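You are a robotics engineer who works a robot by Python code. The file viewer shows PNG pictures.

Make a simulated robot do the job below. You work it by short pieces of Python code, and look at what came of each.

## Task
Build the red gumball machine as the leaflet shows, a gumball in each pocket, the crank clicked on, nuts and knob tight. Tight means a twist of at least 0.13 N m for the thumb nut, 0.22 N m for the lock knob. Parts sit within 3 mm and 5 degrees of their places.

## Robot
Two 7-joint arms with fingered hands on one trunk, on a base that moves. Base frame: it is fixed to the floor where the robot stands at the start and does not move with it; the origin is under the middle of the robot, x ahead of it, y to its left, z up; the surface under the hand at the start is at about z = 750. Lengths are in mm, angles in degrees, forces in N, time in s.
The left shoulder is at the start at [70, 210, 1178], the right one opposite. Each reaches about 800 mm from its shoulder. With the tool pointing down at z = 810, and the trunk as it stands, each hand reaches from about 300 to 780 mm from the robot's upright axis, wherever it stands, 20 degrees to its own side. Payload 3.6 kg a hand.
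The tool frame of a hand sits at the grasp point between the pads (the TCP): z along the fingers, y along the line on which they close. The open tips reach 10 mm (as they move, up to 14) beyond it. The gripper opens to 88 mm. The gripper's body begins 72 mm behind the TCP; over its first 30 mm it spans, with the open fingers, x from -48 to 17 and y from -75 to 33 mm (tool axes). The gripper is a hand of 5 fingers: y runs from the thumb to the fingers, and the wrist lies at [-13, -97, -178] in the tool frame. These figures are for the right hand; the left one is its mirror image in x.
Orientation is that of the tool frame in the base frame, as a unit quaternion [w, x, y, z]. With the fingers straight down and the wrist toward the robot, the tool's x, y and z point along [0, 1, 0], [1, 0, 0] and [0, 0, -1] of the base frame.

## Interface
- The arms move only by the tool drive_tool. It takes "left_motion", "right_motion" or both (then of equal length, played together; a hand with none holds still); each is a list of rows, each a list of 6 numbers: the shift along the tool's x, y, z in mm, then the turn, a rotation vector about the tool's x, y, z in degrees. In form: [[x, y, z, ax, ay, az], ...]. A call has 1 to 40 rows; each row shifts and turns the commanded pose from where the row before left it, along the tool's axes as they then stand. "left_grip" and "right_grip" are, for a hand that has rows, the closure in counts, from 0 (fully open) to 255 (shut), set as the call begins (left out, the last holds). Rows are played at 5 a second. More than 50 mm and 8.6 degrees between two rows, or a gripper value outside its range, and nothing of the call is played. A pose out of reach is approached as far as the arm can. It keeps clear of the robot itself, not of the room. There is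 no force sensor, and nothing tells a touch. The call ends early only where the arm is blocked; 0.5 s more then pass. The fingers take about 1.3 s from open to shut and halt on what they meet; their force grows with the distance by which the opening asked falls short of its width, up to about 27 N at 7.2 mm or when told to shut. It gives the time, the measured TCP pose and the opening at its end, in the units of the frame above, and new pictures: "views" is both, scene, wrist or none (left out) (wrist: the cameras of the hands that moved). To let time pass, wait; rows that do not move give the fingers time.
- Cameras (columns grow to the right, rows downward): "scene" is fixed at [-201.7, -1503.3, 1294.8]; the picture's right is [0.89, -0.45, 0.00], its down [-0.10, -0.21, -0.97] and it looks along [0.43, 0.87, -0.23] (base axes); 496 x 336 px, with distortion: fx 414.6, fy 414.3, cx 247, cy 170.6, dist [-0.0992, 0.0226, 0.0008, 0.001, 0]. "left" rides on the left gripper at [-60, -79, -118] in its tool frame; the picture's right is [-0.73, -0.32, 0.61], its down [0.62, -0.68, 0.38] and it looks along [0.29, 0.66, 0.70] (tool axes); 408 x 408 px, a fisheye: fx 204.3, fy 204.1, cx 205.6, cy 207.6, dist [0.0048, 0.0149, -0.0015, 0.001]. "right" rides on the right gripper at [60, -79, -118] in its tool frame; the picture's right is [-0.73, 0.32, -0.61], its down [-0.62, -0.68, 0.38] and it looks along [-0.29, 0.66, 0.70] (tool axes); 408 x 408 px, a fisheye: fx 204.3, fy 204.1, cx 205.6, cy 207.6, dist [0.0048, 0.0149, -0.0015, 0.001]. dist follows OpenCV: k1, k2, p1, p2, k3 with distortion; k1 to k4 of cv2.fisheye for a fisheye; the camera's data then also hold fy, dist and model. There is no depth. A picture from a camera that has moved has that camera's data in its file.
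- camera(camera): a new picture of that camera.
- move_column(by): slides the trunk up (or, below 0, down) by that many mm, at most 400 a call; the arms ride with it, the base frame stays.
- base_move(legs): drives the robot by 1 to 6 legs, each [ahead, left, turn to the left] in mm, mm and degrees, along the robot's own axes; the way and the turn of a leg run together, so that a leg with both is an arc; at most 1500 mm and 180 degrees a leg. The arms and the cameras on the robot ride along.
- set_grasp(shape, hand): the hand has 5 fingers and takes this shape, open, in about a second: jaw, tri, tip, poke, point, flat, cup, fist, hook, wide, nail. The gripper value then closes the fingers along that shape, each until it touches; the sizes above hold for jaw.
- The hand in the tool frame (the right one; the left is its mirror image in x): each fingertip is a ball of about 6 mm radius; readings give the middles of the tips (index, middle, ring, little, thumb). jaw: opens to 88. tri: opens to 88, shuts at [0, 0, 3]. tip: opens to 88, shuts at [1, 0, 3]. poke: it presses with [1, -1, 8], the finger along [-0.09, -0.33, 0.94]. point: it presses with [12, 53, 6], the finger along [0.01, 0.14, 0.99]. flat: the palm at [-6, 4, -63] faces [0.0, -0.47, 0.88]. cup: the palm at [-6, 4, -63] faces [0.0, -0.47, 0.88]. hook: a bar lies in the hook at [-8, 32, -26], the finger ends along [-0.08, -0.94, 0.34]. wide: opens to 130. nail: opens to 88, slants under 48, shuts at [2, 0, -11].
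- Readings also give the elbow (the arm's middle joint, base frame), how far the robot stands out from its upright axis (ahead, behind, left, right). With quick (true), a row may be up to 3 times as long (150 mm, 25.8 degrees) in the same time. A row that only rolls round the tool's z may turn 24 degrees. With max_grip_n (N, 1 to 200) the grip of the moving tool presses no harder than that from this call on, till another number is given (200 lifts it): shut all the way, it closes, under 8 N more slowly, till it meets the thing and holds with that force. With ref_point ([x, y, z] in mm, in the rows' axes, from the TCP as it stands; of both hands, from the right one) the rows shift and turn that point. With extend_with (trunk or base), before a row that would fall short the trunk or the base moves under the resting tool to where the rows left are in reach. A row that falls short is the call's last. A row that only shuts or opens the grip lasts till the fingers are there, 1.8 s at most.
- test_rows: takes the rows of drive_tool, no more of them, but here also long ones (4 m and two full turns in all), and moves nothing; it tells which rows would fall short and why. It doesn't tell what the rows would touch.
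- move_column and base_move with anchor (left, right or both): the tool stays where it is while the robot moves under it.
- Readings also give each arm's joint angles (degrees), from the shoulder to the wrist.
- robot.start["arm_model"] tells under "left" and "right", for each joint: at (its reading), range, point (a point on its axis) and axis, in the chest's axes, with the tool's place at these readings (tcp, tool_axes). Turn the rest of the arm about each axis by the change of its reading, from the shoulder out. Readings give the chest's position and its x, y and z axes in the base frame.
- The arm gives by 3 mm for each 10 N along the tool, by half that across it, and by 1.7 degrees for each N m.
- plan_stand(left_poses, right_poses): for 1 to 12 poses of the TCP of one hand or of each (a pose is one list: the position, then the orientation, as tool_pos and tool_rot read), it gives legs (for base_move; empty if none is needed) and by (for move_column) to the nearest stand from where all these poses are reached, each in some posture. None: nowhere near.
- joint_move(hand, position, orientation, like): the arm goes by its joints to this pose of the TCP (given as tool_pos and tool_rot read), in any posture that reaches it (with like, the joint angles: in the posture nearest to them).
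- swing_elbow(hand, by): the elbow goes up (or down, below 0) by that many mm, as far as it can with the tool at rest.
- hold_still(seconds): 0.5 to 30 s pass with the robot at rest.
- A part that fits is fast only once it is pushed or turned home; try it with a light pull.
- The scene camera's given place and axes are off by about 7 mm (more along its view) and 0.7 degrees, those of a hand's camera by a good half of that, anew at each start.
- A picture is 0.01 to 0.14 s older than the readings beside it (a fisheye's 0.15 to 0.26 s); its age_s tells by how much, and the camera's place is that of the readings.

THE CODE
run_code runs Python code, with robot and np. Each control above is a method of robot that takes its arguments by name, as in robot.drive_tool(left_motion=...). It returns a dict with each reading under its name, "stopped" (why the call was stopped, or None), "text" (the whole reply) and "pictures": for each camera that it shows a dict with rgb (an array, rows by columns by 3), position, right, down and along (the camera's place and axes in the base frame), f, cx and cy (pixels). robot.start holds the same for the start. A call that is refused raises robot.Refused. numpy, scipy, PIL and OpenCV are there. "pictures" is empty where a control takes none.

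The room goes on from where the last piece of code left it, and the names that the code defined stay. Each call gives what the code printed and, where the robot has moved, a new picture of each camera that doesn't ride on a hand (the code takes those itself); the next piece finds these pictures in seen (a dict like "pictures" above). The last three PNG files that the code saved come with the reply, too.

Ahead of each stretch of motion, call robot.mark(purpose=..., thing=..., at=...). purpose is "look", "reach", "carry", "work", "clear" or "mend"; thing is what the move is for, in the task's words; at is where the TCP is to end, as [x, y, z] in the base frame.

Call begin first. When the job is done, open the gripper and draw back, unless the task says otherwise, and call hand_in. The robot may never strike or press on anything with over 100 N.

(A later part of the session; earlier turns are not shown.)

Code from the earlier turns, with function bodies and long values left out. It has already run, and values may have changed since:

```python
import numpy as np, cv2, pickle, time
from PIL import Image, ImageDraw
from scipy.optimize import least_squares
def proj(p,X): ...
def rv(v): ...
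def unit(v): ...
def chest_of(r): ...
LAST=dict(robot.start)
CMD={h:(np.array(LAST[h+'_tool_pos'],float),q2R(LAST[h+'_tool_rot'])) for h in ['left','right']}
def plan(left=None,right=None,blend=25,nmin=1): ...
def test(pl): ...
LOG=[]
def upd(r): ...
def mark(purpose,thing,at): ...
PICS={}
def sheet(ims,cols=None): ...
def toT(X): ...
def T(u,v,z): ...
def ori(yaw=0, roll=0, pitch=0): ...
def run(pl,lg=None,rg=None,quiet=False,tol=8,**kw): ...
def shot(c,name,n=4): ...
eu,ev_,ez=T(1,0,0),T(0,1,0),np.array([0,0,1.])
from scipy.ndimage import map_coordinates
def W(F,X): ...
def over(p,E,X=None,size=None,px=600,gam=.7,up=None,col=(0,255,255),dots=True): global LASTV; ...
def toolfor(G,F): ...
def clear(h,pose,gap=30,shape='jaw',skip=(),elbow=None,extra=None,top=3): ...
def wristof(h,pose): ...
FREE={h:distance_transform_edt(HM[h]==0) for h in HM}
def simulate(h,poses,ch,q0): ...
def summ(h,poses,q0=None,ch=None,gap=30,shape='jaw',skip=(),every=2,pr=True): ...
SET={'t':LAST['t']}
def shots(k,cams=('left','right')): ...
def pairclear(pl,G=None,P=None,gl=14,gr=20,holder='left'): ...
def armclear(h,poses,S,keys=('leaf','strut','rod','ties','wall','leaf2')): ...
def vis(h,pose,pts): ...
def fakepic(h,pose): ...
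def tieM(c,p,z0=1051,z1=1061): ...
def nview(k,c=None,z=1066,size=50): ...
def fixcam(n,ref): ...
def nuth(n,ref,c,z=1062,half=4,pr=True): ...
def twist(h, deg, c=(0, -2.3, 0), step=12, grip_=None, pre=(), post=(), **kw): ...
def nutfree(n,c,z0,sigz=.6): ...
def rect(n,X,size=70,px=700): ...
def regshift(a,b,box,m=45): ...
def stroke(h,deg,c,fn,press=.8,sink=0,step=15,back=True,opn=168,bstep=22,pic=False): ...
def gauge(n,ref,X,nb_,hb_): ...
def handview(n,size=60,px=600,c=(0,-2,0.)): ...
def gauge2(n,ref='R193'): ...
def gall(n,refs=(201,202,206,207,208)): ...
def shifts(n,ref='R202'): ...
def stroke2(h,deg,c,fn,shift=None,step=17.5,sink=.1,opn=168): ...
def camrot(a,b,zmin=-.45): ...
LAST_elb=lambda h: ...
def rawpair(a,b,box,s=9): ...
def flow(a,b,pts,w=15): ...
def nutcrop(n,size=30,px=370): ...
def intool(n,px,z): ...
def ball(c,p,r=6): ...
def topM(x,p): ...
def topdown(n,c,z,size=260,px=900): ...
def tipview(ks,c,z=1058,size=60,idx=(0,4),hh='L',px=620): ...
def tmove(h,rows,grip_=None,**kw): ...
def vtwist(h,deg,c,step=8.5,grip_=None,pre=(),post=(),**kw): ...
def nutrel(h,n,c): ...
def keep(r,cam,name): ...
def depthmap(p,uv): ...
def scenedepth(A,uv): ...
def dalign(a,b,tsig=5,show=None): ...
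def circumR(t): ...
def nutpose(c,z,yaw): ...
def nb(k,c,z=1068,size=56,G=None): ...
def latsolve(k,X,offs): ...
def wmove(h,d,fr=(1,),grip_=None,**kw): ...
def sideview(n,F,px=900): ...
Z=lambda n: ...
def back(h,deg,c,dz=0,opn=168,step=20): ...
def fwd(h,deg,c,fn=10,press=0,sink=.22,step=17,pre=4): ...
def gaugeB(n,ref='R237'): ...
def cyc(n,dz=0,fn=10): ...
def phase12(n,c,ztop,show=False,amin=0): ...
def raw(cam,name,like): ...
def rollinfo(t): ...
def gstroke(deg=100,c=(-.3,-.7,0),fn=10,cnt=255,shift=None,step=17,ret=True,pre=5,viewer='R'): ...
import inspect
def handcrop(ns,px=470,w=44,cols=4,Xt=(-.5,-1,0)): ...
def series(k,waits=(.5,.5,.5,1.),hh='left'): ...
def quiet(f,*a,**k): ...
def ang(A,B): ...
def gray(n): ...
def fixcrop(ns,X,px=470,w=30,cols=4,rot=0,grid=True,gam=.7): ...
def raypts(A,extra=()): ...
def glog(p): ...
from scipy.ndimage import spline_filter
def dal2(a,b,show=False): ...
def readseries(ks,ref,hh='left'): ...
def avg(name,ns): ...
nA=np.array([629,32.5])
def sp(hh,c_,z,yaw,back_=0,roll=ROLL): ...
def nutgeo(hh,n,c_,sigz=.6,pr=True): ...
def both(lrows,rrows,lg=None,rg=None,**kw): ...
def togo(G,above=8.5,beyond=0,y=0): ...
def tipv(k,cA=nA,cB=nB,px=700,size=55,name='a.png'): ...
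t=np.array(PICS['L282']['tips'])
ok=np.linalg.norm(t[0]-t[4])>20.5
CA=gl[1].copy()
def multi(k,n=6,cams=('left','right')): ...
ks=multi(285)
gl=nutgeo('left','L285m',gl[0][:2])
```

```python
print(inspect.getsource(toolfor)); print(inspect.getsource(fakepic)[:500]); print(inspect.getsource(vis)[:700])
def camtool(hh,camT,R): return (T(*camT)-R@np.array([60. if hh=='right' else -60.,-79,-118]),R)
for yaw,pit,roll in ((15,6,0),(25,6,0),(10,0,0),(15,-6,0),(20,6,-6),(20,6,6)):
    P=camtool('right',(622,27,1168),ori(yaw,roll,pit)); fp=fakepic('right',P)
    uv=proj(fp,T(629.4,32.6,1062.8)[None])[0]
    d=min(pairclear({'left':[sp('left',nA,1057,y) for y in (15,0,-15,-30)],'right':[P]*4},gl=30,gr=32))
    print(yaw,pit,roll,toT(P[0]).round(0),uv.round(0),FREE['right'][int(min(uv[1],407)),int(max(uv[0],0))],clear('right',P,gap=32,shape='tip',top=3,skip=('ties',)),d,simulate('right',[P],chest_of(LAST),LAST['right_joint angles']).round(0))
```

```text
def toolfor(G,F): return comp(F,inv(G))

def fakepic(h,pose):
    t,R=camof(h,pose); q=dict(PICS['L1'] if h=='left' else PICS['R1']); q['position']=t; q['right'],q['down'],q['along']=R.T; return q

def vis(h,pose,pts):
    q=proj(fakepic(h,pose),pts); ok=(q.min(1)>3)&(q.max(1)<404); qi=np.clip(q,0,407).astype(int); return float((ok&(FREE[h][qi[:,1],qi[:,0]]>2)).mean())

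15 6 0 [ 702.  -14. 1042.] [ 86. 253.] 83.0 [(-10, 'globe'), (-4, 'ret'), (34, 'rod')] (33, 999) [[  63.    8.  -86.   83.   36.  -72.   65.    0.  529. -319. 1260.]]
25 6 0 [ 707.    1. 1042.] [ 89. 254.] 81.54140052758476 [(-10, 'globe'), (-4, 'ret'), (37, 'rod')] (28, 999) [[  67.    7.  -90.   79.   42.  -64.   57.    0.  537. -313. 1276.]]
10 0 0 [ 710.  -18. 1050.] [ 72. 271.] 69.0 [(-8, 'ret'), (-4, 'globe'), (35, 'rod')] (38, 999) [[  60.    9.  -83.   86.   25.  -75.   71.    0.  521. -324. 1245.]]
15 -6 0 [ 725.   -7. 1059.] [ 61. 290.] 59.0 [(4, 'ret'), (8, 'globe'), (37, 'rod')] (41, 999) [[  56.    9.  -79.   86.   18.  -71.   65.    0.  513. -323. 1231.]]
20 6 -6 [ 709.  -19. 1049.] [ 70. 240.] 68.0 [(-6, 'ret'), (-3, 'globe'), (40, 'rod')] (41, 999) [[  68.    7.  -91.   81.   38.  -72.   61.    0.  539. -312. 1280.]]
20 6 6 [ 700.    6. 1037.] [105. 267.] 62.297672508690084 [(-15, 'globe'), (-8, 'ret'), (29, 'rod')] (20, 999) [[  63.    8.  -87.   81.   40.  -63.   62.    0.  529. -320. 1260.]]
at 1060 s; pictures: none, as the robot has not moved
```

```python
for yaw,pit,z in ((15,-14,1155),(15,-18,1150),(20,-18,1148)):
    P=camtool('right',(622,29,z),ori(yaw,0,pit)); fp=fakepic('right',P)
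    uv=proj(fp,T(629.4,32.6,1062.8)[None])[0]
    d=min(pairclear({'left':[sp('left',nA,1057,y) for y in (15,0,-15,-30)],'right':[P]*4},gl=30,gr=32))
    print(yaw,pit,toT(P[0]).round(0),uv.round(0),np.hypot(uv[0]-205.6,uv[1]-207.6).round(),clear('right',P,gap=32,shape='tip',top=3,skip=('ties',)),d,toT(wristof('right',P)).round())
PV=camtool('right',(622,29,1152),ori(15,0,-16))
p,R=CMD['right']
pl=plan(right=[(p-R[:,2]*26+[0,0,6],R,12),(T(690,-95,1105),ori(15,42,-8)),(T(730,-50,1095),ori(15,14,-14)),PV])
SR=summ('right',pl['right'],gap=32,shape='tip',skip=('ties',)); print(armclear('right',pl['right'],SR)); print(pairclear({'left':[CMD['left']]*len(pl['right']),'right':pl['right']},gl=30,gr=32)); test(pl)
```

```text
15 -14 [ 739.   -2. 1060.] [ 50. 315.] 189.0 [(15, 'ret'), (19, 'globe'), (28, 'rod')] (43, 999) [ 610.  -49. 1209.]
15 -18 [ 745.   -0. 1062.] [ 43. 327.] 202.0 [(21, 'ret'), (24, 'rod'), (25, 'globe')] (44, 999) [ 606.  -50. 1201.]
20 -18 [ 747.   11. 1060.] [ 45. 327.] 201.0 [(23, 'ret'), (24, 'rod'), (27, 'globe')] (39, 999) [ 613.  -51. 1199.]
right
[[  62.272   40.504 -109.79    97.508   69.933   18.081   69.99     0.275  471.728 -483.858 1272.08 ]
 [  65.121   43.793 -109.403  100.13    70.296   14.631   69.327    0.028  468.181 -497.932 1287.659]
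 [  39.506   42.597  -66.958  105.464   54.636  -21.292   61.84     0.007  418.124 -493.335 1216.684]
 [  40.951   37.379  -62.136  107.67    37.334  -39.013   68.136    0.054  434.399 -471.19  1210.696]
 [  44.754   28.876  -64.813  104.943   23.831  -52.308   68.532    0.018  460.944 -430.462 1206.661]
 [  48.764   18.828  -70.309   97.727   12.271  -62.332   67.017    0.018  485.454 -378.434 1207.938]
 [  50.657    8.019  -76.312   85.746    3.597  -66.127   66.209    0.005  496.26  -320.169 1208.089]]
[((6, 0), 'ret'), ((10, 0), 'globe'), ((21, 0), 'leaf'), ((25, 12), 'rod'), ((49, 0), 'spacer')]
[((38, 0), 'leaf'), ((43, 12), 'rod'), ((81, 12), 'ties'), ((202, 0), 'strut')]
[(89, 999), (100, 999), (110, 999), (112, 999), (117, 999), (124, 999), (123, 999), (115, 999), (106, 999), (100, 999), (89, 999), (69, 999), (59, 999)]
13 rows: every row is in reach
right fingertips at the last pose, as now bent (base frame): [[718.0, 261.0, 1063.0], [693.0, 235.0, 1097.0], [697.0, 221.0, 1102.0], [701.0, 211.0, 1107.0], [683.0, 237.0, 1052.0]]
at 1060 s; pictures: scene
```

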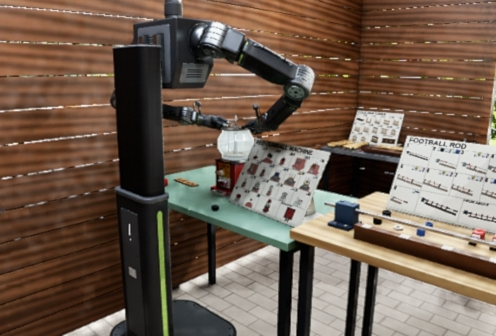

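```python
mark('look','thumb nut',PV[0]); run(pl); shots(286)
sheet([Image.fromarray(PICS['R286']['rgb']).resize((900,900),Image.LANCZOS),over('R286',[],X=T(629.4,32.6,1062.8),px=900,size=30,up=eu)]).save('a.png')
print(phase12('R286',(629.4,32.6),1062.8))
```

```text
right T [ 742.739    0.709 1059.8  ] errT [ 0.441  1.592 -0.546] rerr [-0.24   0.104 -0.245] gap 32.5 
   q [51.9, 8.3, -78.2, 85.9, 4.1, -66.2, 68.2] elbowT [ 497.373 -322.208 1212.4  ]
t 1063.5 chestT [ 186.409  -94.017 1399.1  ] stopped None
(10.7, 0.138, 0.071, array([627.3,  33. ]))
at 1064 s; pictures: scene, a.png
```

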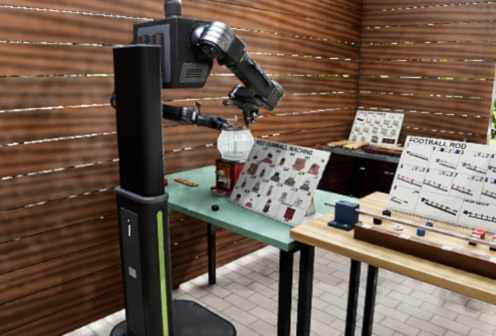

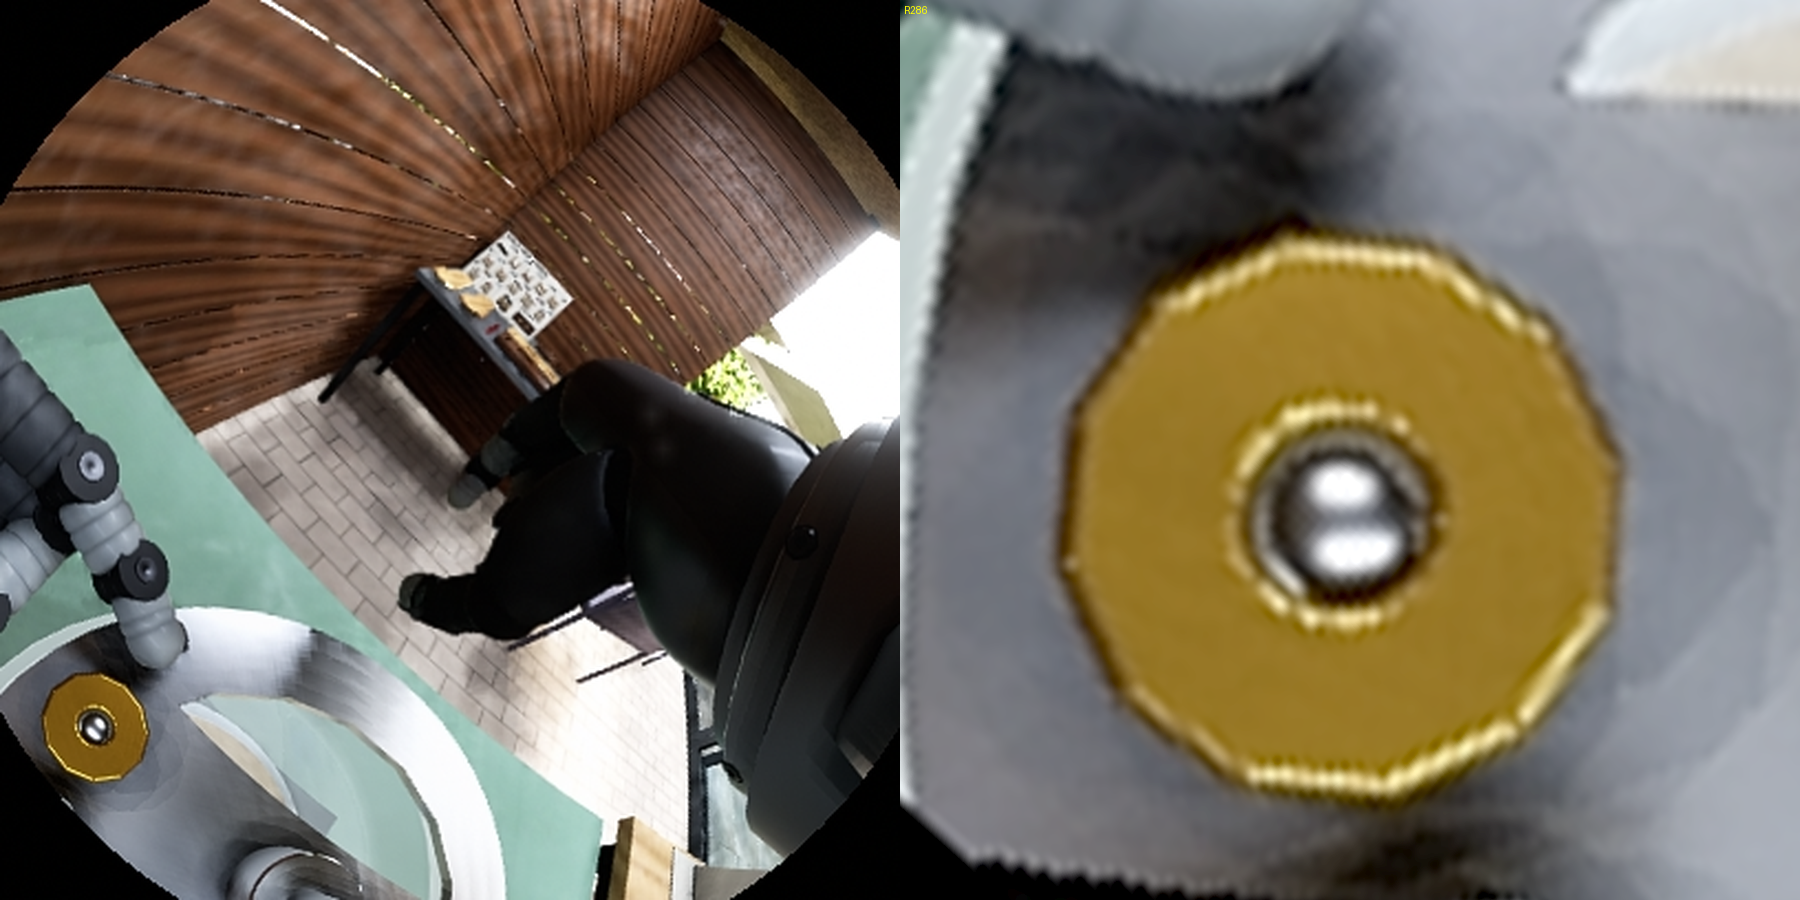

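```python
mark('work','thumb nut',CMD['left'][0])
tmove('left',Z(7),214,max_grip_n=7); shots(287)
cA=np.array([627.3,33.]); print(phase12('R287',cA,1062.8),LAST['left_finger_gap'])
def topv(ns,c_,px=620,size=48,cols=3):
    return sheet([over(n,[],X=T(*c_,1060),px=px,size=size,up=eu,gam=.8) for n in ns],cols)
topv(['R286','R287'],cA,900,54,2).save('a.png'); readseries(['287'],'286')
```

```text
left eul [ 14.8 -72.1  -0.2] err tool [-0.1  0.4 -0.1] rot [ 0.04 -0.13  0.07] gap 14.9 t 1066.4 [ -4.  50. -34. 111. -26.  -3. 143.] 
   tips [[-0.3, 12.0, 3.1], [6.6, -2.5, -43.4], [0.1, -16.3, 1.5]]
(10.1, 0.11, 0.085, array([627.3,  32.8])) 14.5
287 t -1.0 yaw 0.007(0.002) other -0.000 -> 0.004 Nm rot tool [-0.01  0.01] TCP [-0.04  0.02  0.02] other [-0.1  -0.02  0.21] | nut [-10.8  -2.5] R 17.6 V 65 thumb -38
at 1067 s; pictures: scene, a.png
```

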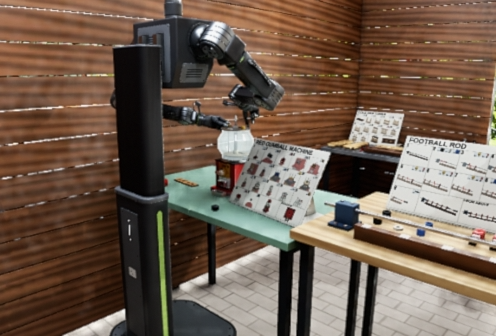

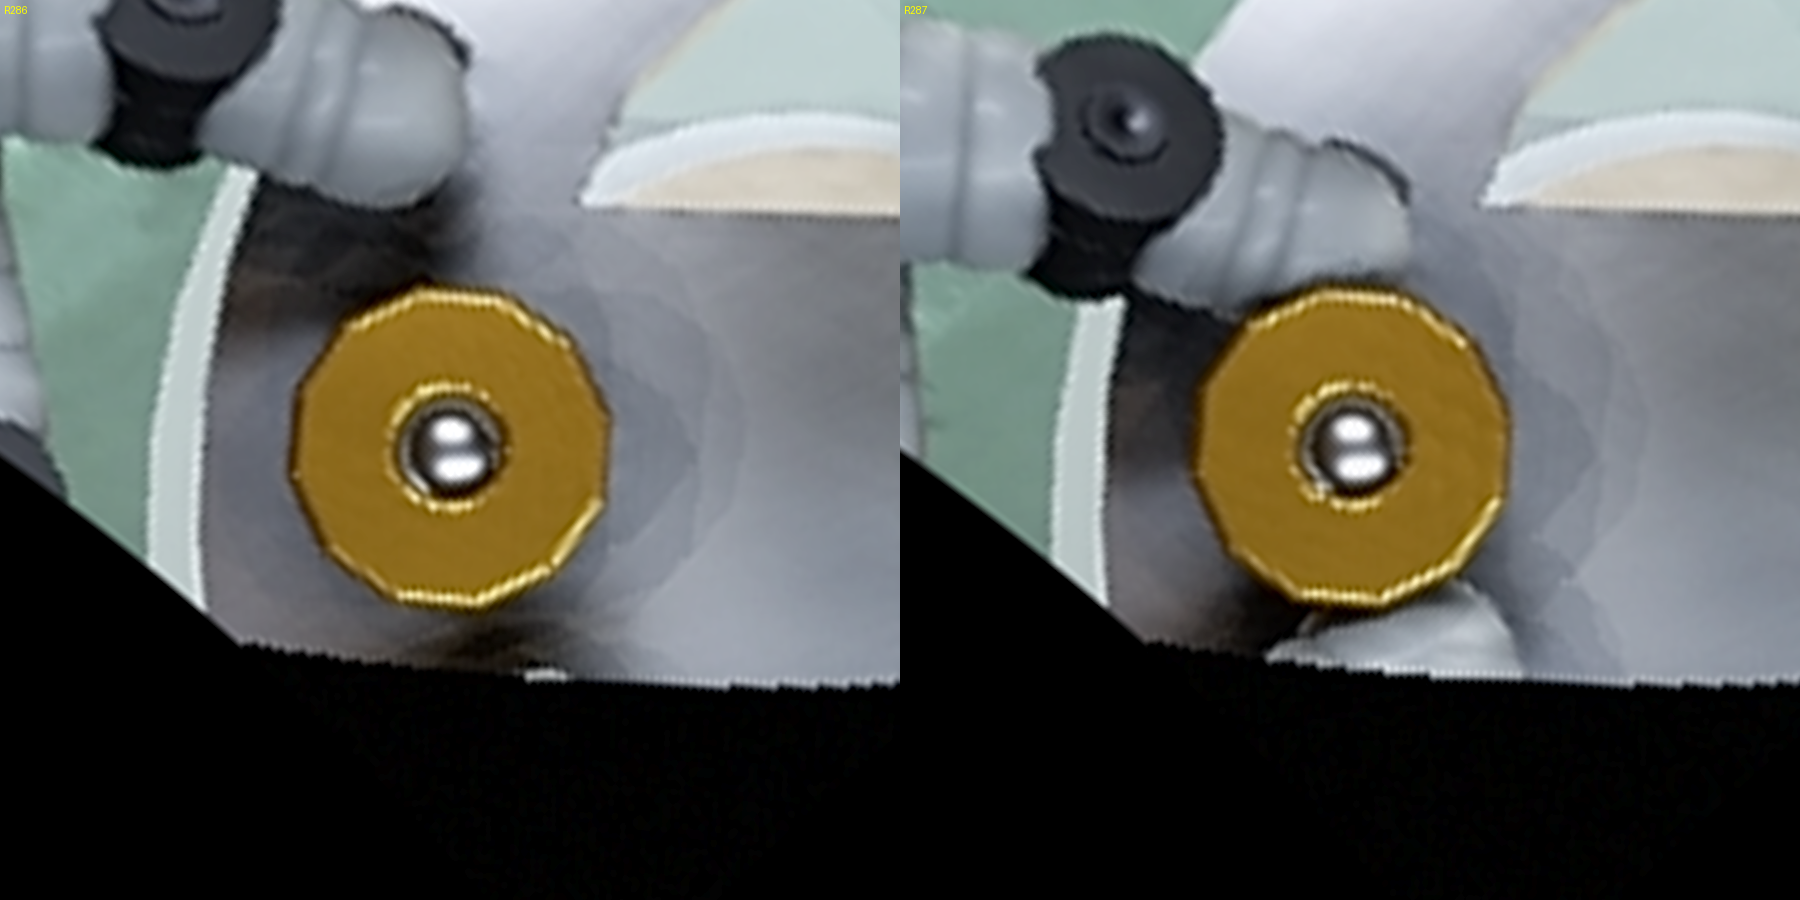

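```python
gl=nutgeo('left','L287',gl[0][:2]); CA=np.array([7.5,-1.2,4.4]); dn,fw=gl[2],gl[3]; out=unit(.48*np.array([0,1.,0])+.88*fw)
rows=[[*(-fw*.8),0,0,0],[0]*6,[*(-out*1.2),*(dn*12)],[0,0,0,*(dn*19)],[*(out*1.2),*(dn*14)]]
r=robot.test_rows(left_motion=[list(map(float,x)) for x in rows],ref_point=list(map(float,CA))) if False else None
tmove('left',rows,236,ref_point=list(map(float,CA)),max_grip_n=16,quick=True); ks=series(288,(.5,.5)); print([l['left_finger_gap'] for l in LOG[-3:]])
tmove('left',Z(1),170); shots(289); readseries(ks,'289')
for n in ks+['289']: print(n,phase12('R'+n,cA,1062.8),PICS['L'+n]['tips'][0],PICS['L'+n]['tips'][4])
topv(['R287']+['R'+n for n in ks]+['R289'],cA,600,54,3).save('a.png')
```

```text
L287 nut [ 628.9   33.3 1049.3] in tool [ 7.2 -1.2  4.4] tips above base 7.8, axis beyond tips -0.9, y -1.2
left eul [-30.7 -72.1  -0.6] err tool [-3.  -1.1  5.9] rot [0.01 0.07 0.29] gap 8.5 t 1068.8 [ 32.  49. -59.  81. -34.  52. 153.] 
   tips [[-1.2, 4.3, 1.8], [6.8, -2.3, -49.3], [-2.2, -7.4, 0.4]]
[8.5, 6.1, 4.9]
left eul [-30.4 -72.   -0.5] err tool [-0.4 -0.3 -0.8] rot [-0.15  0.14  0.2 ] gap 30.2 t 1071.3 [ 32.  49. -59.  81. -34.  52. 153.] 
   tips [[-1.6, 21.6, 2.8], [8.7, -3.1, -40.1], [-0.3, -21.5, 3.8]]
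288a t 0.0 yaw 1.041(0.003) other -0.031 -> 0.630 Nm rot tool [-1.03 -0.18] TCP [-2.52  1.23  6.48] other [-1.43  1.13  2.88] | nut [ 0.5 -1.7] R 6.3 V 40 thumb 25
288b t 0.5 yaw -0.366(0.003) other 0.016 -> -0.225 Nm rot tool [ 0.36 -0.01] TCP [-2.07  0.1   5.63] other [-1.07  0.48  2.12] | nut [ 0.6 -2.4] R 7.0 V 40 thumb 9
288c t 1.0 yaw -0.355(0.003) other 0.023 -> -0.222 Nm rot tool [0.35 0.02] TCP [-1.7   0.54  2.96] other [-0.69  0.5   1.74] | nut [-2.2 -2.2] R 8.9 V 51 thumb -19
288a (11.2, 0.175, 0.189, array([627.3,  34.7])) [-1.2, 4.3, 1.8] [-2.2, -7.4, 0.4]
288b (11.9, 0.175, 0.163, array([627.4,  35.9])) [-0.8, 4.4, 2.9] [-0.5, -9.3, 1.9]
288c (19.1, 0.132, 0.131, array([628.1,  35.4])) [-0.9, 6.6, 4.0] [0.7, -10.7, 2.3]
289 (11.6, 0.129, 0.079, array([627.9,  34.3])) [-1.6, 21.6, 2.8] [-0.3, -21.5, 3.8]
at 1072 s; pictures: scene, a.png
```

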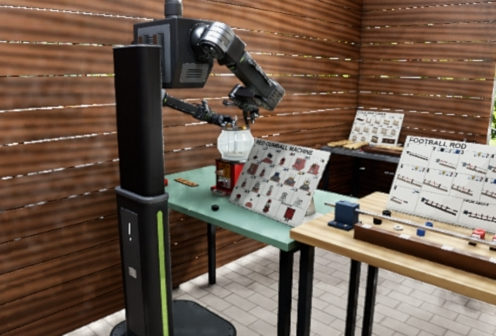

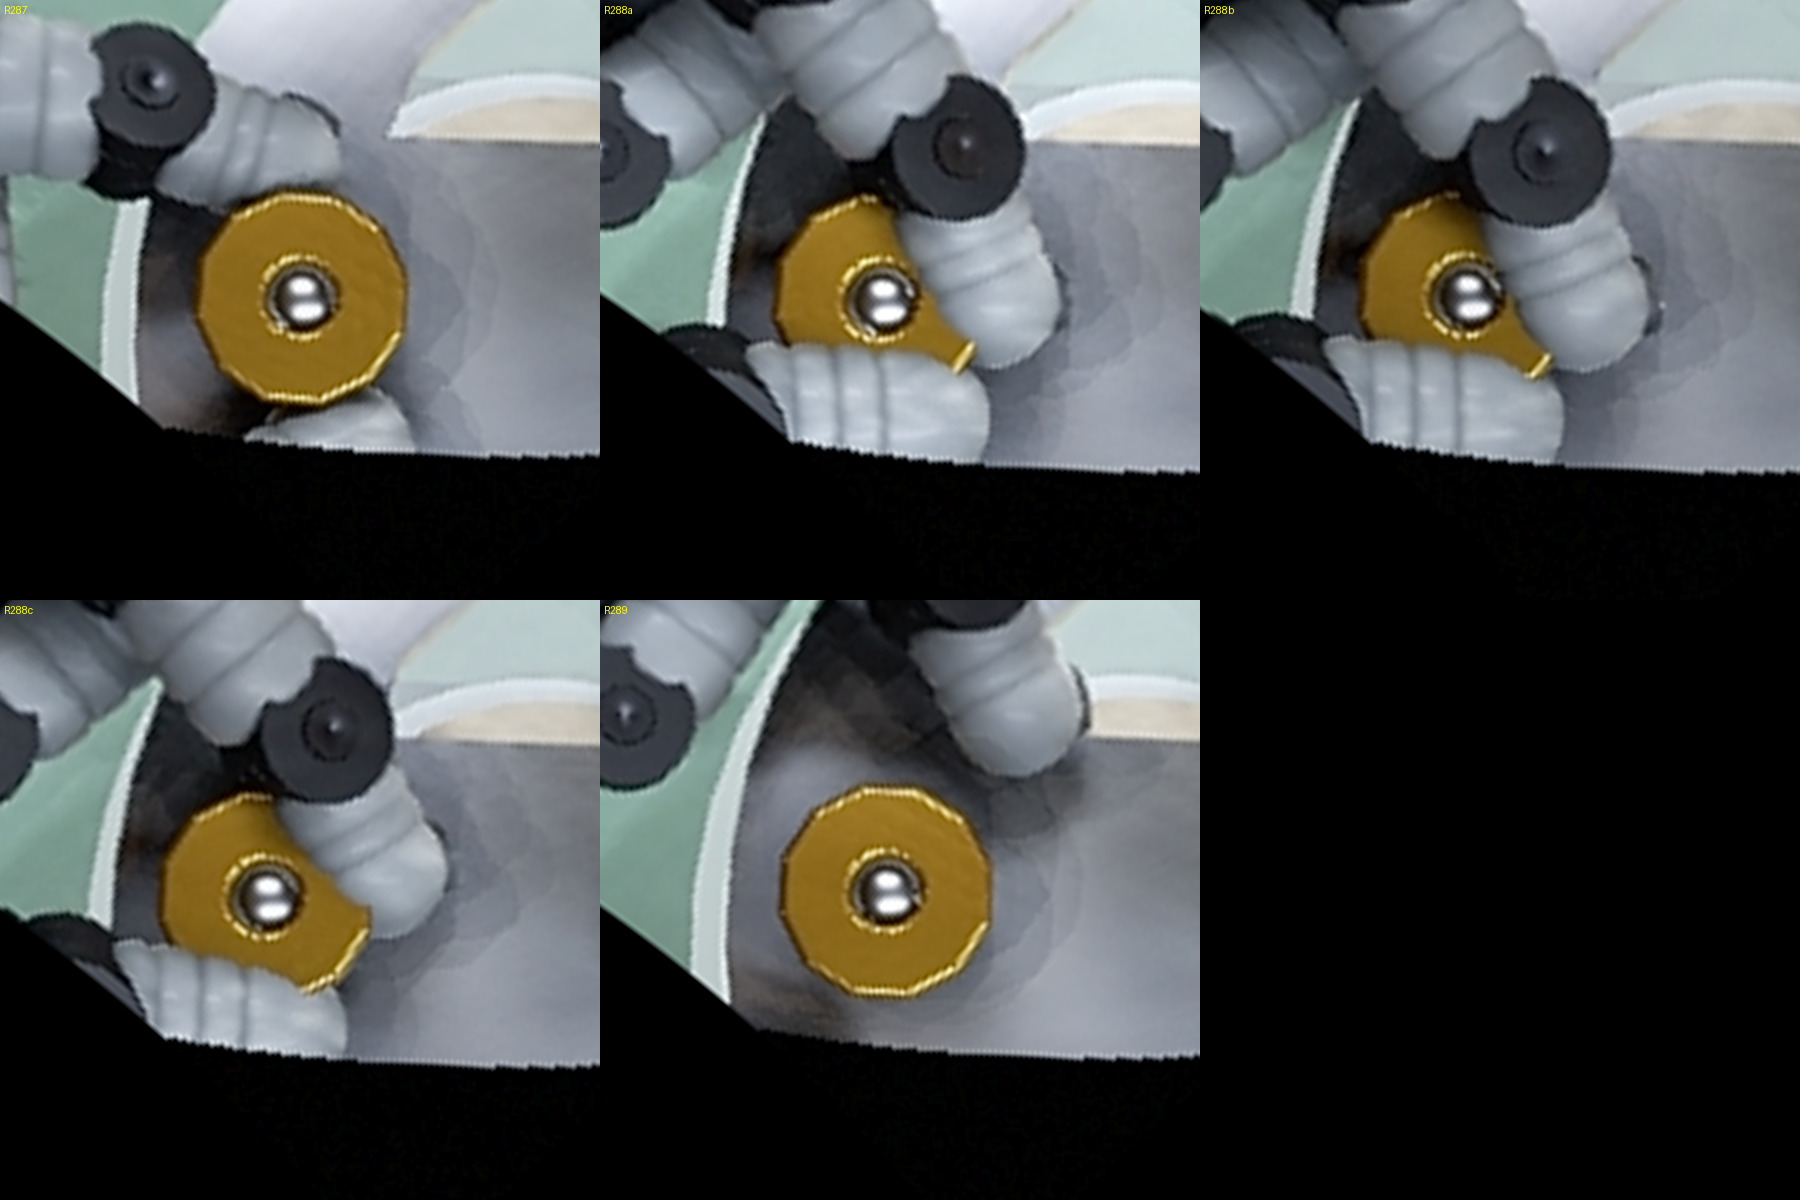

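```python
gl=nutgeo('left','L289',(629.6,33.9)); CA=gl[1].copy(); dn,fw=gl[2],gl[3]
d=togo(gl,7.3,0.0,-1.0); n=5
tmove('left',[[*(d/n),*(-dn*40/n)]]*n,ref_point=list(map(float,CA))); shots(290); gl=nutgeo('left','L290',gl[0][:2])
tmove('left',Z(6),214,max_grip_n=7); shots(291); readseries(['291'],'290'); cA=phase12('R291',(627.9,34.3),1062.8); print(cA); cA=cA[3]
topv(['R290','R291'],cA,900,54,2).save('a.png')
```

```text
L289 nut [ 629.7   33.6 1049.4] in tool [7.7 1.  3.7] tips above base 8.0, axis beyond tips -1.7, y 1.0
left eul [ 10.  -71.7   0. ] err tool [-0.2 -0.9 -1.1] rot [-0.06  0.23  0.11] gap 30.1 t 1073.5 [  1.  53. -39. 109. -24.   2. 143.] 
   tips [[-1.6, 21.6, 2.8], [8.7, -3.1, -40.1], [-0.3, -21.5, 3.8]]
L290 nut [ 630.    33.5 1049.2] in tool [ 7.1 -1.8  4.1] tips above base 7.6, axis beyond tips -1.2, y -1.8
left eul [ 10.2 -71.8   0.1] err tool [ 0.6 -1.  -0.4] rot [-0.17  0.12  0.07] gap 19.6 t 1076.2 [  1.  53. -39. 109. -24.   2. 143.] 
   tips [[-1.9, 12.3, 1.7], [6.6, -1.9, -49.0], [-0.1, -14.5, 1.7]]
291 t -1.0 yaw -0.050(0.003) other -0.003 -> -0.028 Nm rot tool [ 0.05 -0.01] TCP [-0.2  -0.82  0.53] other [-0.19 -0.45  0.18] | nut [-9.1 -1.6] R 15.7 V 59 thumb -35
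(12.6, 0.125, 0.068, array([627.9,  34.2]))
at 1077 s; pictures: scene, a.png
```

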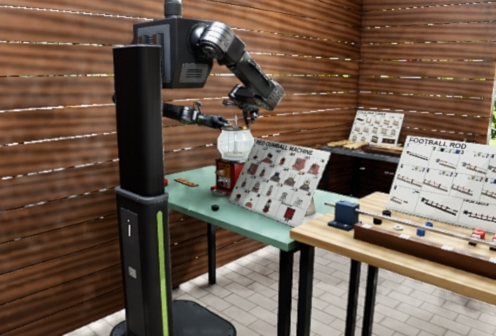

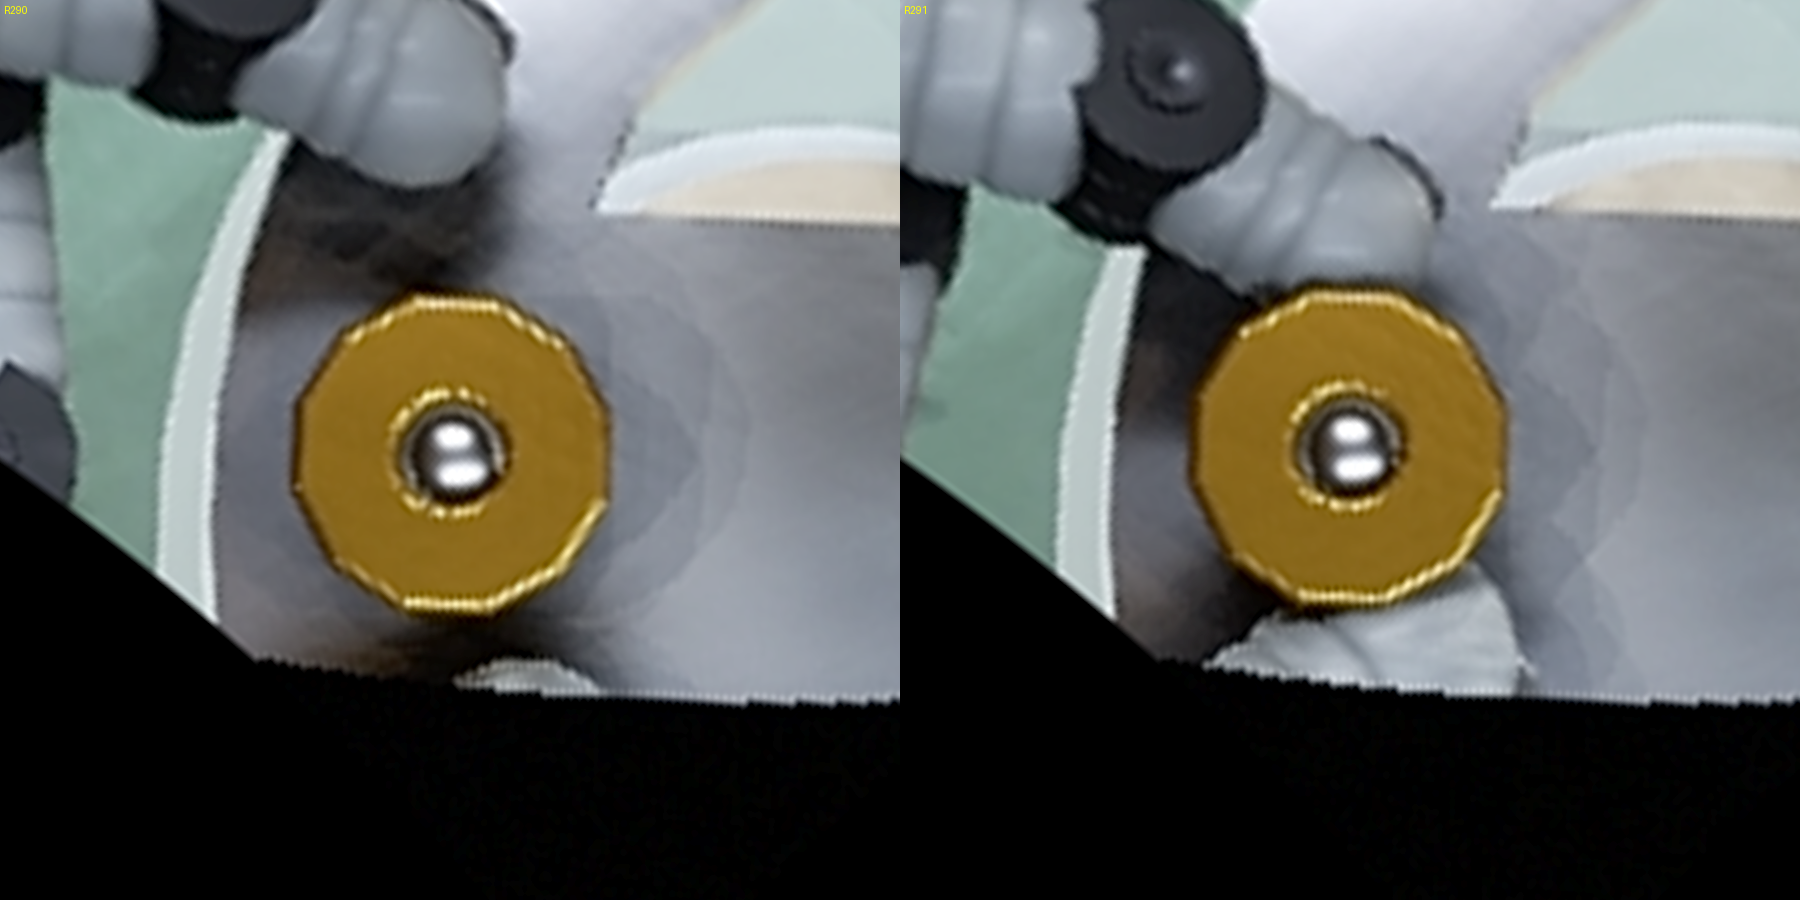

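```python
dn,fw=gl[2],gl[3]
tmove('left',[[*(-fw*2.5+np.array([0,-.8,0])),0,0,0]]); ks=series(292,(.5,.5,.5,1.,1.)); readseries(ks,'290'); print([l['left_finger_gap'] for l in LOG[-6:]]); print(-fw*2.5)
fixcrop(['R291']+['R'+n for n in ks[1:]],T(*cA,1060),600,60,3).save('a.png')
```

```text
left eul [ 10.2 -71.8   0.1] err tool [-0.1 -0.4  1.4] rot [-0.17  0.12  0.07] gap 19.4 t 1077.2 [  1.  53. -39. 109. -24.   2. 143.] 
   tips [[-1.9, 12.3, 1.7], [6.6, -1.9, -49.0], [-0.1, -14.5, 1.7]]
292a t 0.0 yaw -0.050(0.003) other -0.004 -> -0.027 Nm rot tool [ 0.05 -0.02] TCP [-0.22 -0.83  0.44] other [-0.18 -0.46  0.2 ] | nut [-9.1 -1.6] R 15.7 V 59 thumb -35
292b t 0.5 yaw -0.067(0.003) other -0.010 -> -0.033 Nm rot tool [ 0.05 -0.03] TCP [-0.1  -1.11 -0.09] other [-0.32 -0.39  0.53] | nut [-9.1 -1.6] R 15.7 V 59 thumb -35
292c t 1.0 yaw -0.055(0.003) other -0.001 -> -0.032 Nm rot tool [ 0.04 -0.02] TCP [-0.09 -1.14 -0.09] other [-0.29 -0.41  0.5 ] | nut [-9.1 -1.6] R 15.7 V 59 thumb -35
292d t 1.5 yaw -0.056(0.003) other -0.006 -> -0.030 Nm rot tool [ 0.04 -0.03] TCP [-0.08 -1.14 -0.09] other [-0.26 -0.41  0.51] | nut [-9.1 -1.6] R 15.7 V 59 thumb -35
292e t 2.5 yaw -0.057(0.003) other -0.003 -> -0.032 Nm rot tool [ 0.04 -0.02] TCP [-0.1  -1.13 -0.14] other [-0.28 -0.41  0.51] | nut [-9.1 -1.6] R 15.7 V 59 thumb -35
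292f t 3.5 yaw -0.058(0.003) other -0.002 -> -0.033 Nm rot tool [ 0.05 -0.02] TCP [-0.1  -1.11 -0.18] other [-0.26 -0.4   0.51] | nut [-8. -1.] R 14.7 V 59 thumb -28
[19.4, 19.3, 19.3, 19.3, 19.3, 17.7]
[ 0.777  0.001 -2.376]
at 1081 s; pictures: scene, a.png
```

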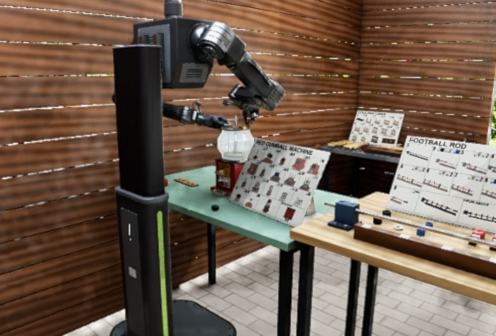

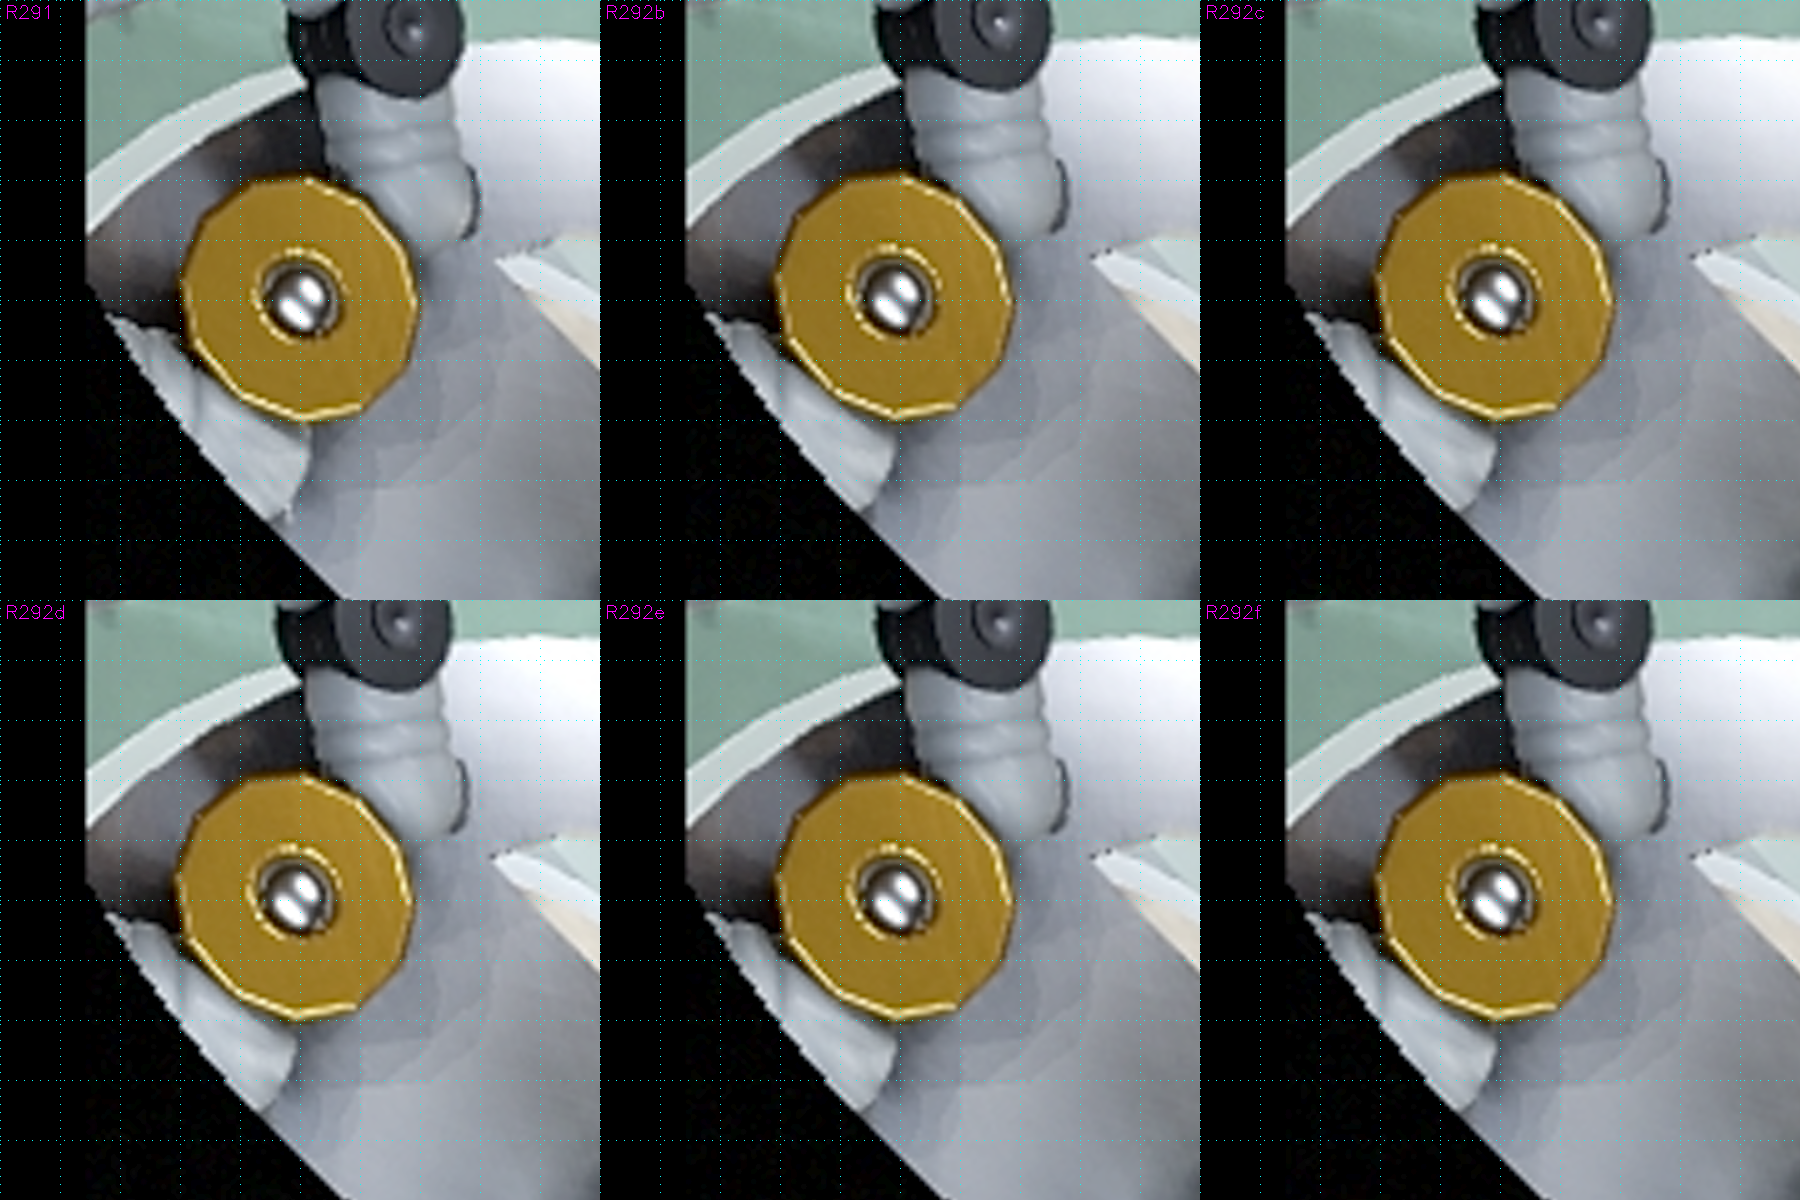

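```python
tmove('left',[[*(fw*1.0),0,0,0]]+Z(3),225,max_grip_n=13); ks=series(293,(.5,.5,.5)); readseries(ks,'290'); print([l['left_finger_gap'] for l in LOG[-4:]])
for n in ks: print(n,phase12('R'+n,cA,1062.8),PICS['L'+n]['tips'][0],PICS['L'+n]['tips'][4])
fixcrop(['R292f']+['R'+n for n in ks],T(*cA,1060),600,60,3).save('a.png')
```

```text
left eul [  9.6 -71.8  -0.5] err tool [-0.  -0.8 -0.1] rot [-0.24  0.12  0.24] gap 14.5 t 1081.6 [  1.  53. -38. 109. -24.   2. 143.] 
   tips [[-0.9, 11.0, 3.2], [6.6, -1.9, -49.0], [-0.5, -13.2, 2.2]]
293a t 0.0 yaw -0.024(0.003) other -0.001 -> -0.014 Nm rot tool [-0.01 -0.04] TCP [ 0.2  -1.48 -0.16] other [-0.27 -0.47  0.39] | nut [-7.  -1.2] R 13.7 V 60 thumb -28
293b t 0.5 yaw 0.029(0.003) other -0.003 -> 0.019 Nm rot tool [-0.04 -0.01] TCP [ 0.72 -1.27 -0.14] other [-0.1  -0.29  0.31] | nut [-7.2 -1.1] R 13.8 V 60 thumb -29
293c t 1.0 yaw 0.034(0.003) other -0.003 -> 0.021 Nm rot tool [-0.04  0.02] TCP [ 0.8  -1.33 -0.2 ] other [-0.19 -0.35  0.38] | nut [-7.  -1.2] R 13.6 V 57 thumb -28
293d t 1.5 yaw 0.038(0.003) other -0.003 -> 0.024 Nm rot tool [-0.04  0.02] TCP [ 0.73 -1.27  0.  ] other [-0.17 -0.35  0.37] | nut [-7.  -1.2] R 13.6 V 57 thumb -28
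[14.5, 15.2, 15.2, 15.3]
293a (12.5, 0.108, 0.079, array([628. ,  34.4])) [-0.9, 11.0, 3.2] [-0.5, -13.2, 2.2]
293b (12.9, 0.124, 0.073, array([627.9,  34.2])) [-1.0, 11.2, 3.2] [-0.5, -13.2, 2.2]
293c (12.6, 0.116, 0.064, array([627.9,  34.2])) [-2.0, 11.4, 2.5] [-0.5, -13.2, 2.2]
293d (12.7, 0.118, 0.064, array([627.8,  34.4])) [-2.0, 11.4, 2.5] [-0.5, -13.2, 2.2]
at 1083 s; pictures: scene, a.png
```

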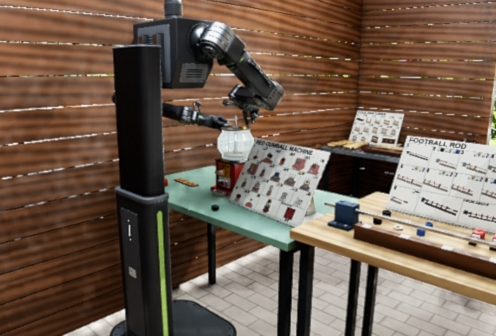

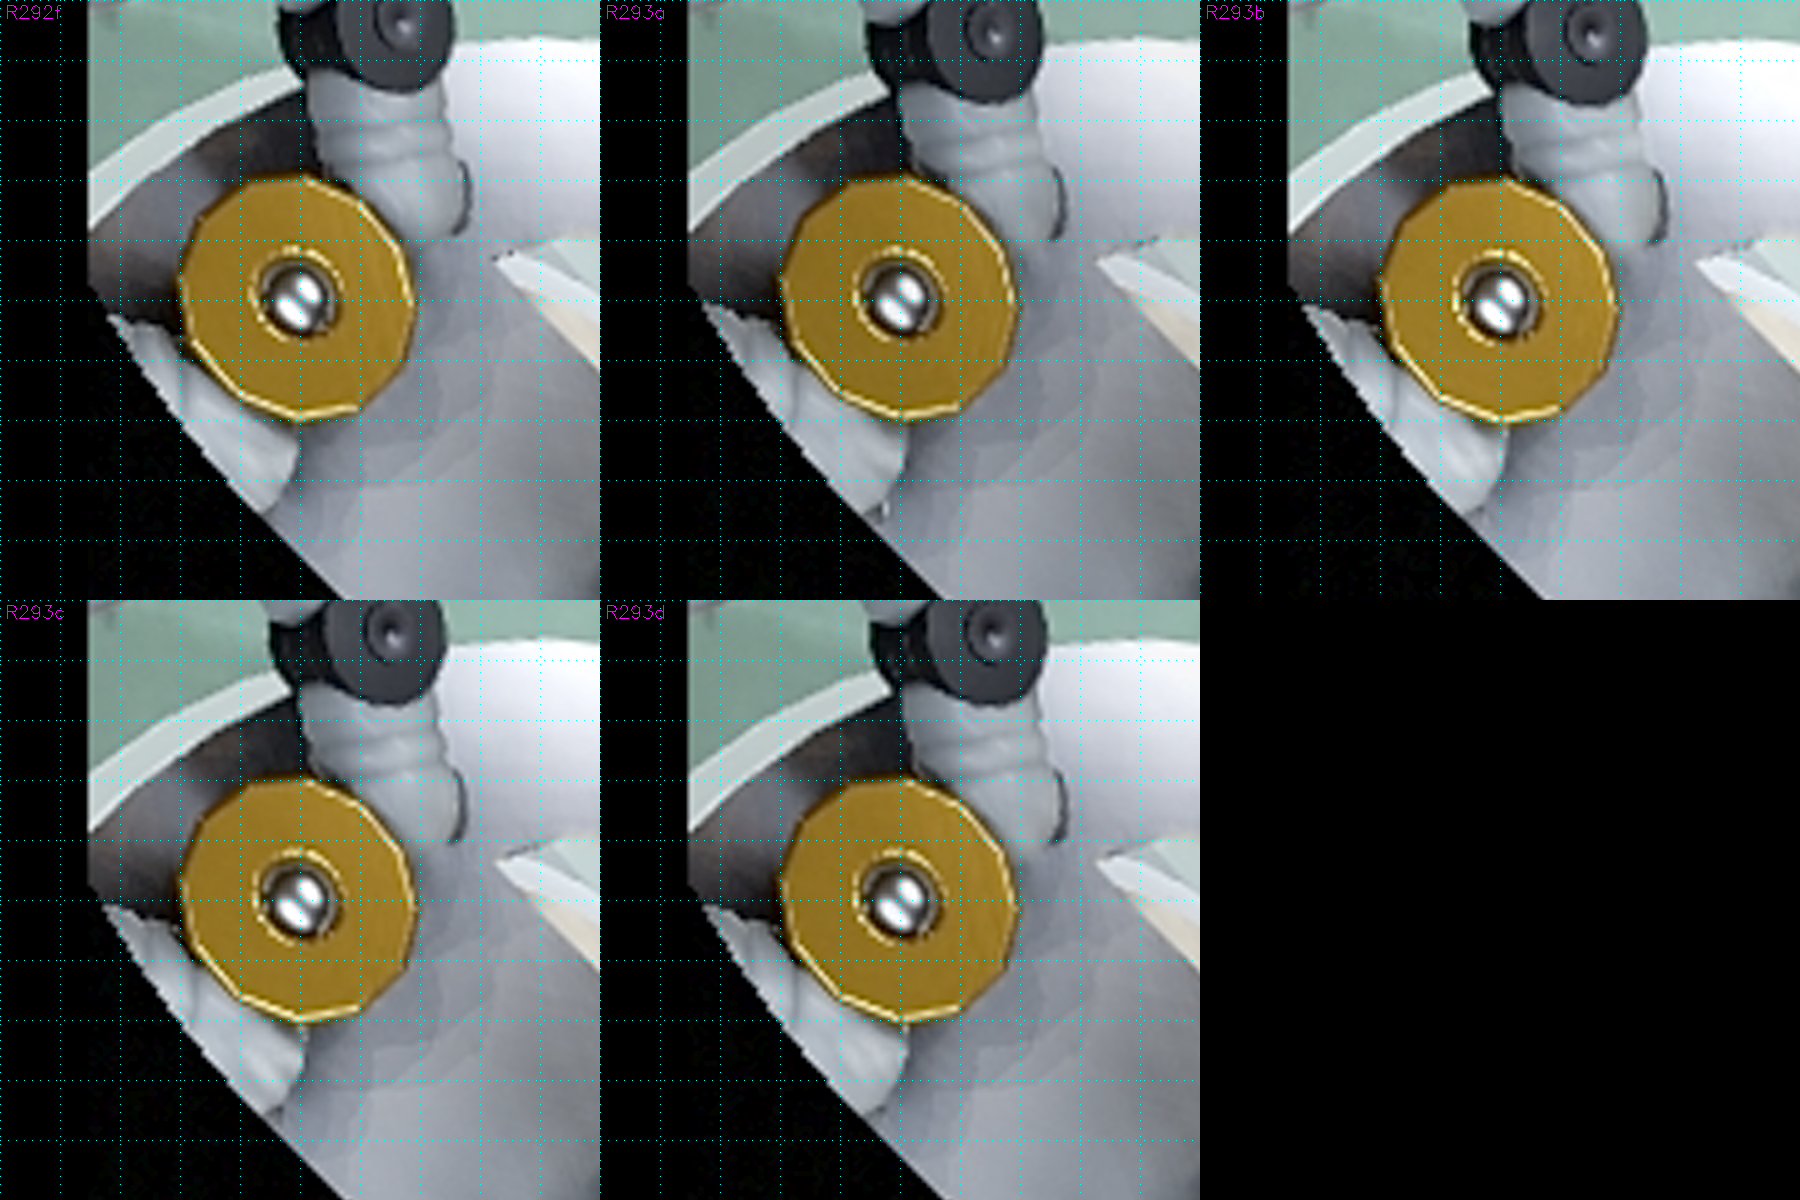

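```python
def dal3(a,b,x0=None):
    A,B=PICS[a],PICS[b]
    if 'rp' not in A: A['rp']=raypts(A)
    uv,ra,D,ga=A['rp']; gb=spline_filter(glog(B),3); ia=ga[uv[:,1].astype(int),uv[:,0].astype(int)]; o=A['position']; p0=A['toolb'][0]; X=o+ra*D[:,None]
    (pa,Ra),(pb,Rb)=A['cmd'],B['cmd']; Rt=A['toolb'][1]; R0=Rt@Ra.T@Rb@Rt.T; t0=Rt@Ra.T@(pb-pa)
    q=proj(A,p0+(X-p0-t0)@R0); k=(q.min(1)>6)&(q.max(1)<401); k[k]=FREE[A['cam']][q[k,1].astype(int),q[k,0].astype(int)]>14; X=X[k]; ia=ia[k]
    def f(x):
        q=proj(A,p0+(X-p0-t0-x[3:])@(rv(x[:3])@R0)); return (map_coordinates(gb,[q[:,1],q[:,0]],order=3,mode='nearest',prefilter=False)-ia)/.02
    s=least_squares(f,np.zeros(6),loss='cauchy',x_scale=[.1]*3+[1]*3,max_nfev=40,jac=lambda x:np.stack([(f(x+e)-f(x-e))/(2*e.sum()) for e in np.diag([.02]*3+[.1]*3)],1))
    return s.x
CA=np.array([7.3,-0.8,4.3]); steps=['293d']
def wind(hh,deg,c_,k,cT):
    quiet(vtwist,hh,deg,c_,1.6); shots(k); L=hh[0].upper(); O='R' if L=='L' else 'L'
    x=dal3(L+steps[-1],L+str(k)); Rt=PICS[L+str(k)]['toolb'][1]; steps.append(str(k))
    print(k,'dyaw %.3f'%x[2],'dTCP',(Rt.T@x[3:]).round(2),'gap',[l[hh+'_finger_gap'] for l in LOG[-2:]],PICS[L+str(k)]['tips'][0],PICS[L+str(k)]['tips'][4],phase12(O+str(k),cT,1062.8)[:2]); return x[2]
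for k in (294,295,296): wind('left',3,CA,k,cA)
fixcrop(['R'+n for n in steps],T(*cA,1060),470,60,4).save('a.png')
```

```text
294 dyaw 0.185 dTCP [-0.08 -0.15  0.3 ] gap [14.9, 15.0] [-1.5, 11.1, 1.1] [-0.8, -13.0, 2.7] (12.3, 0.119)
295 dyaw 0.202 dTCP [-0.85 -0.53  1.18] gap [15.1, 15.1] [-1.2, 11.5, 2.9] [-0.8, -13.0, 2.7] (12.9, 0.152)
296 dyaw -0.162 dTCP [ 0.04 -0.74  0.51] gap [15.1, 15.1] [-2.0, 12.3, 1.4] [-0.7, -11.2, 2.0] (11.9, 0.157)
at 1087 s; pictures: scene, a.png
```

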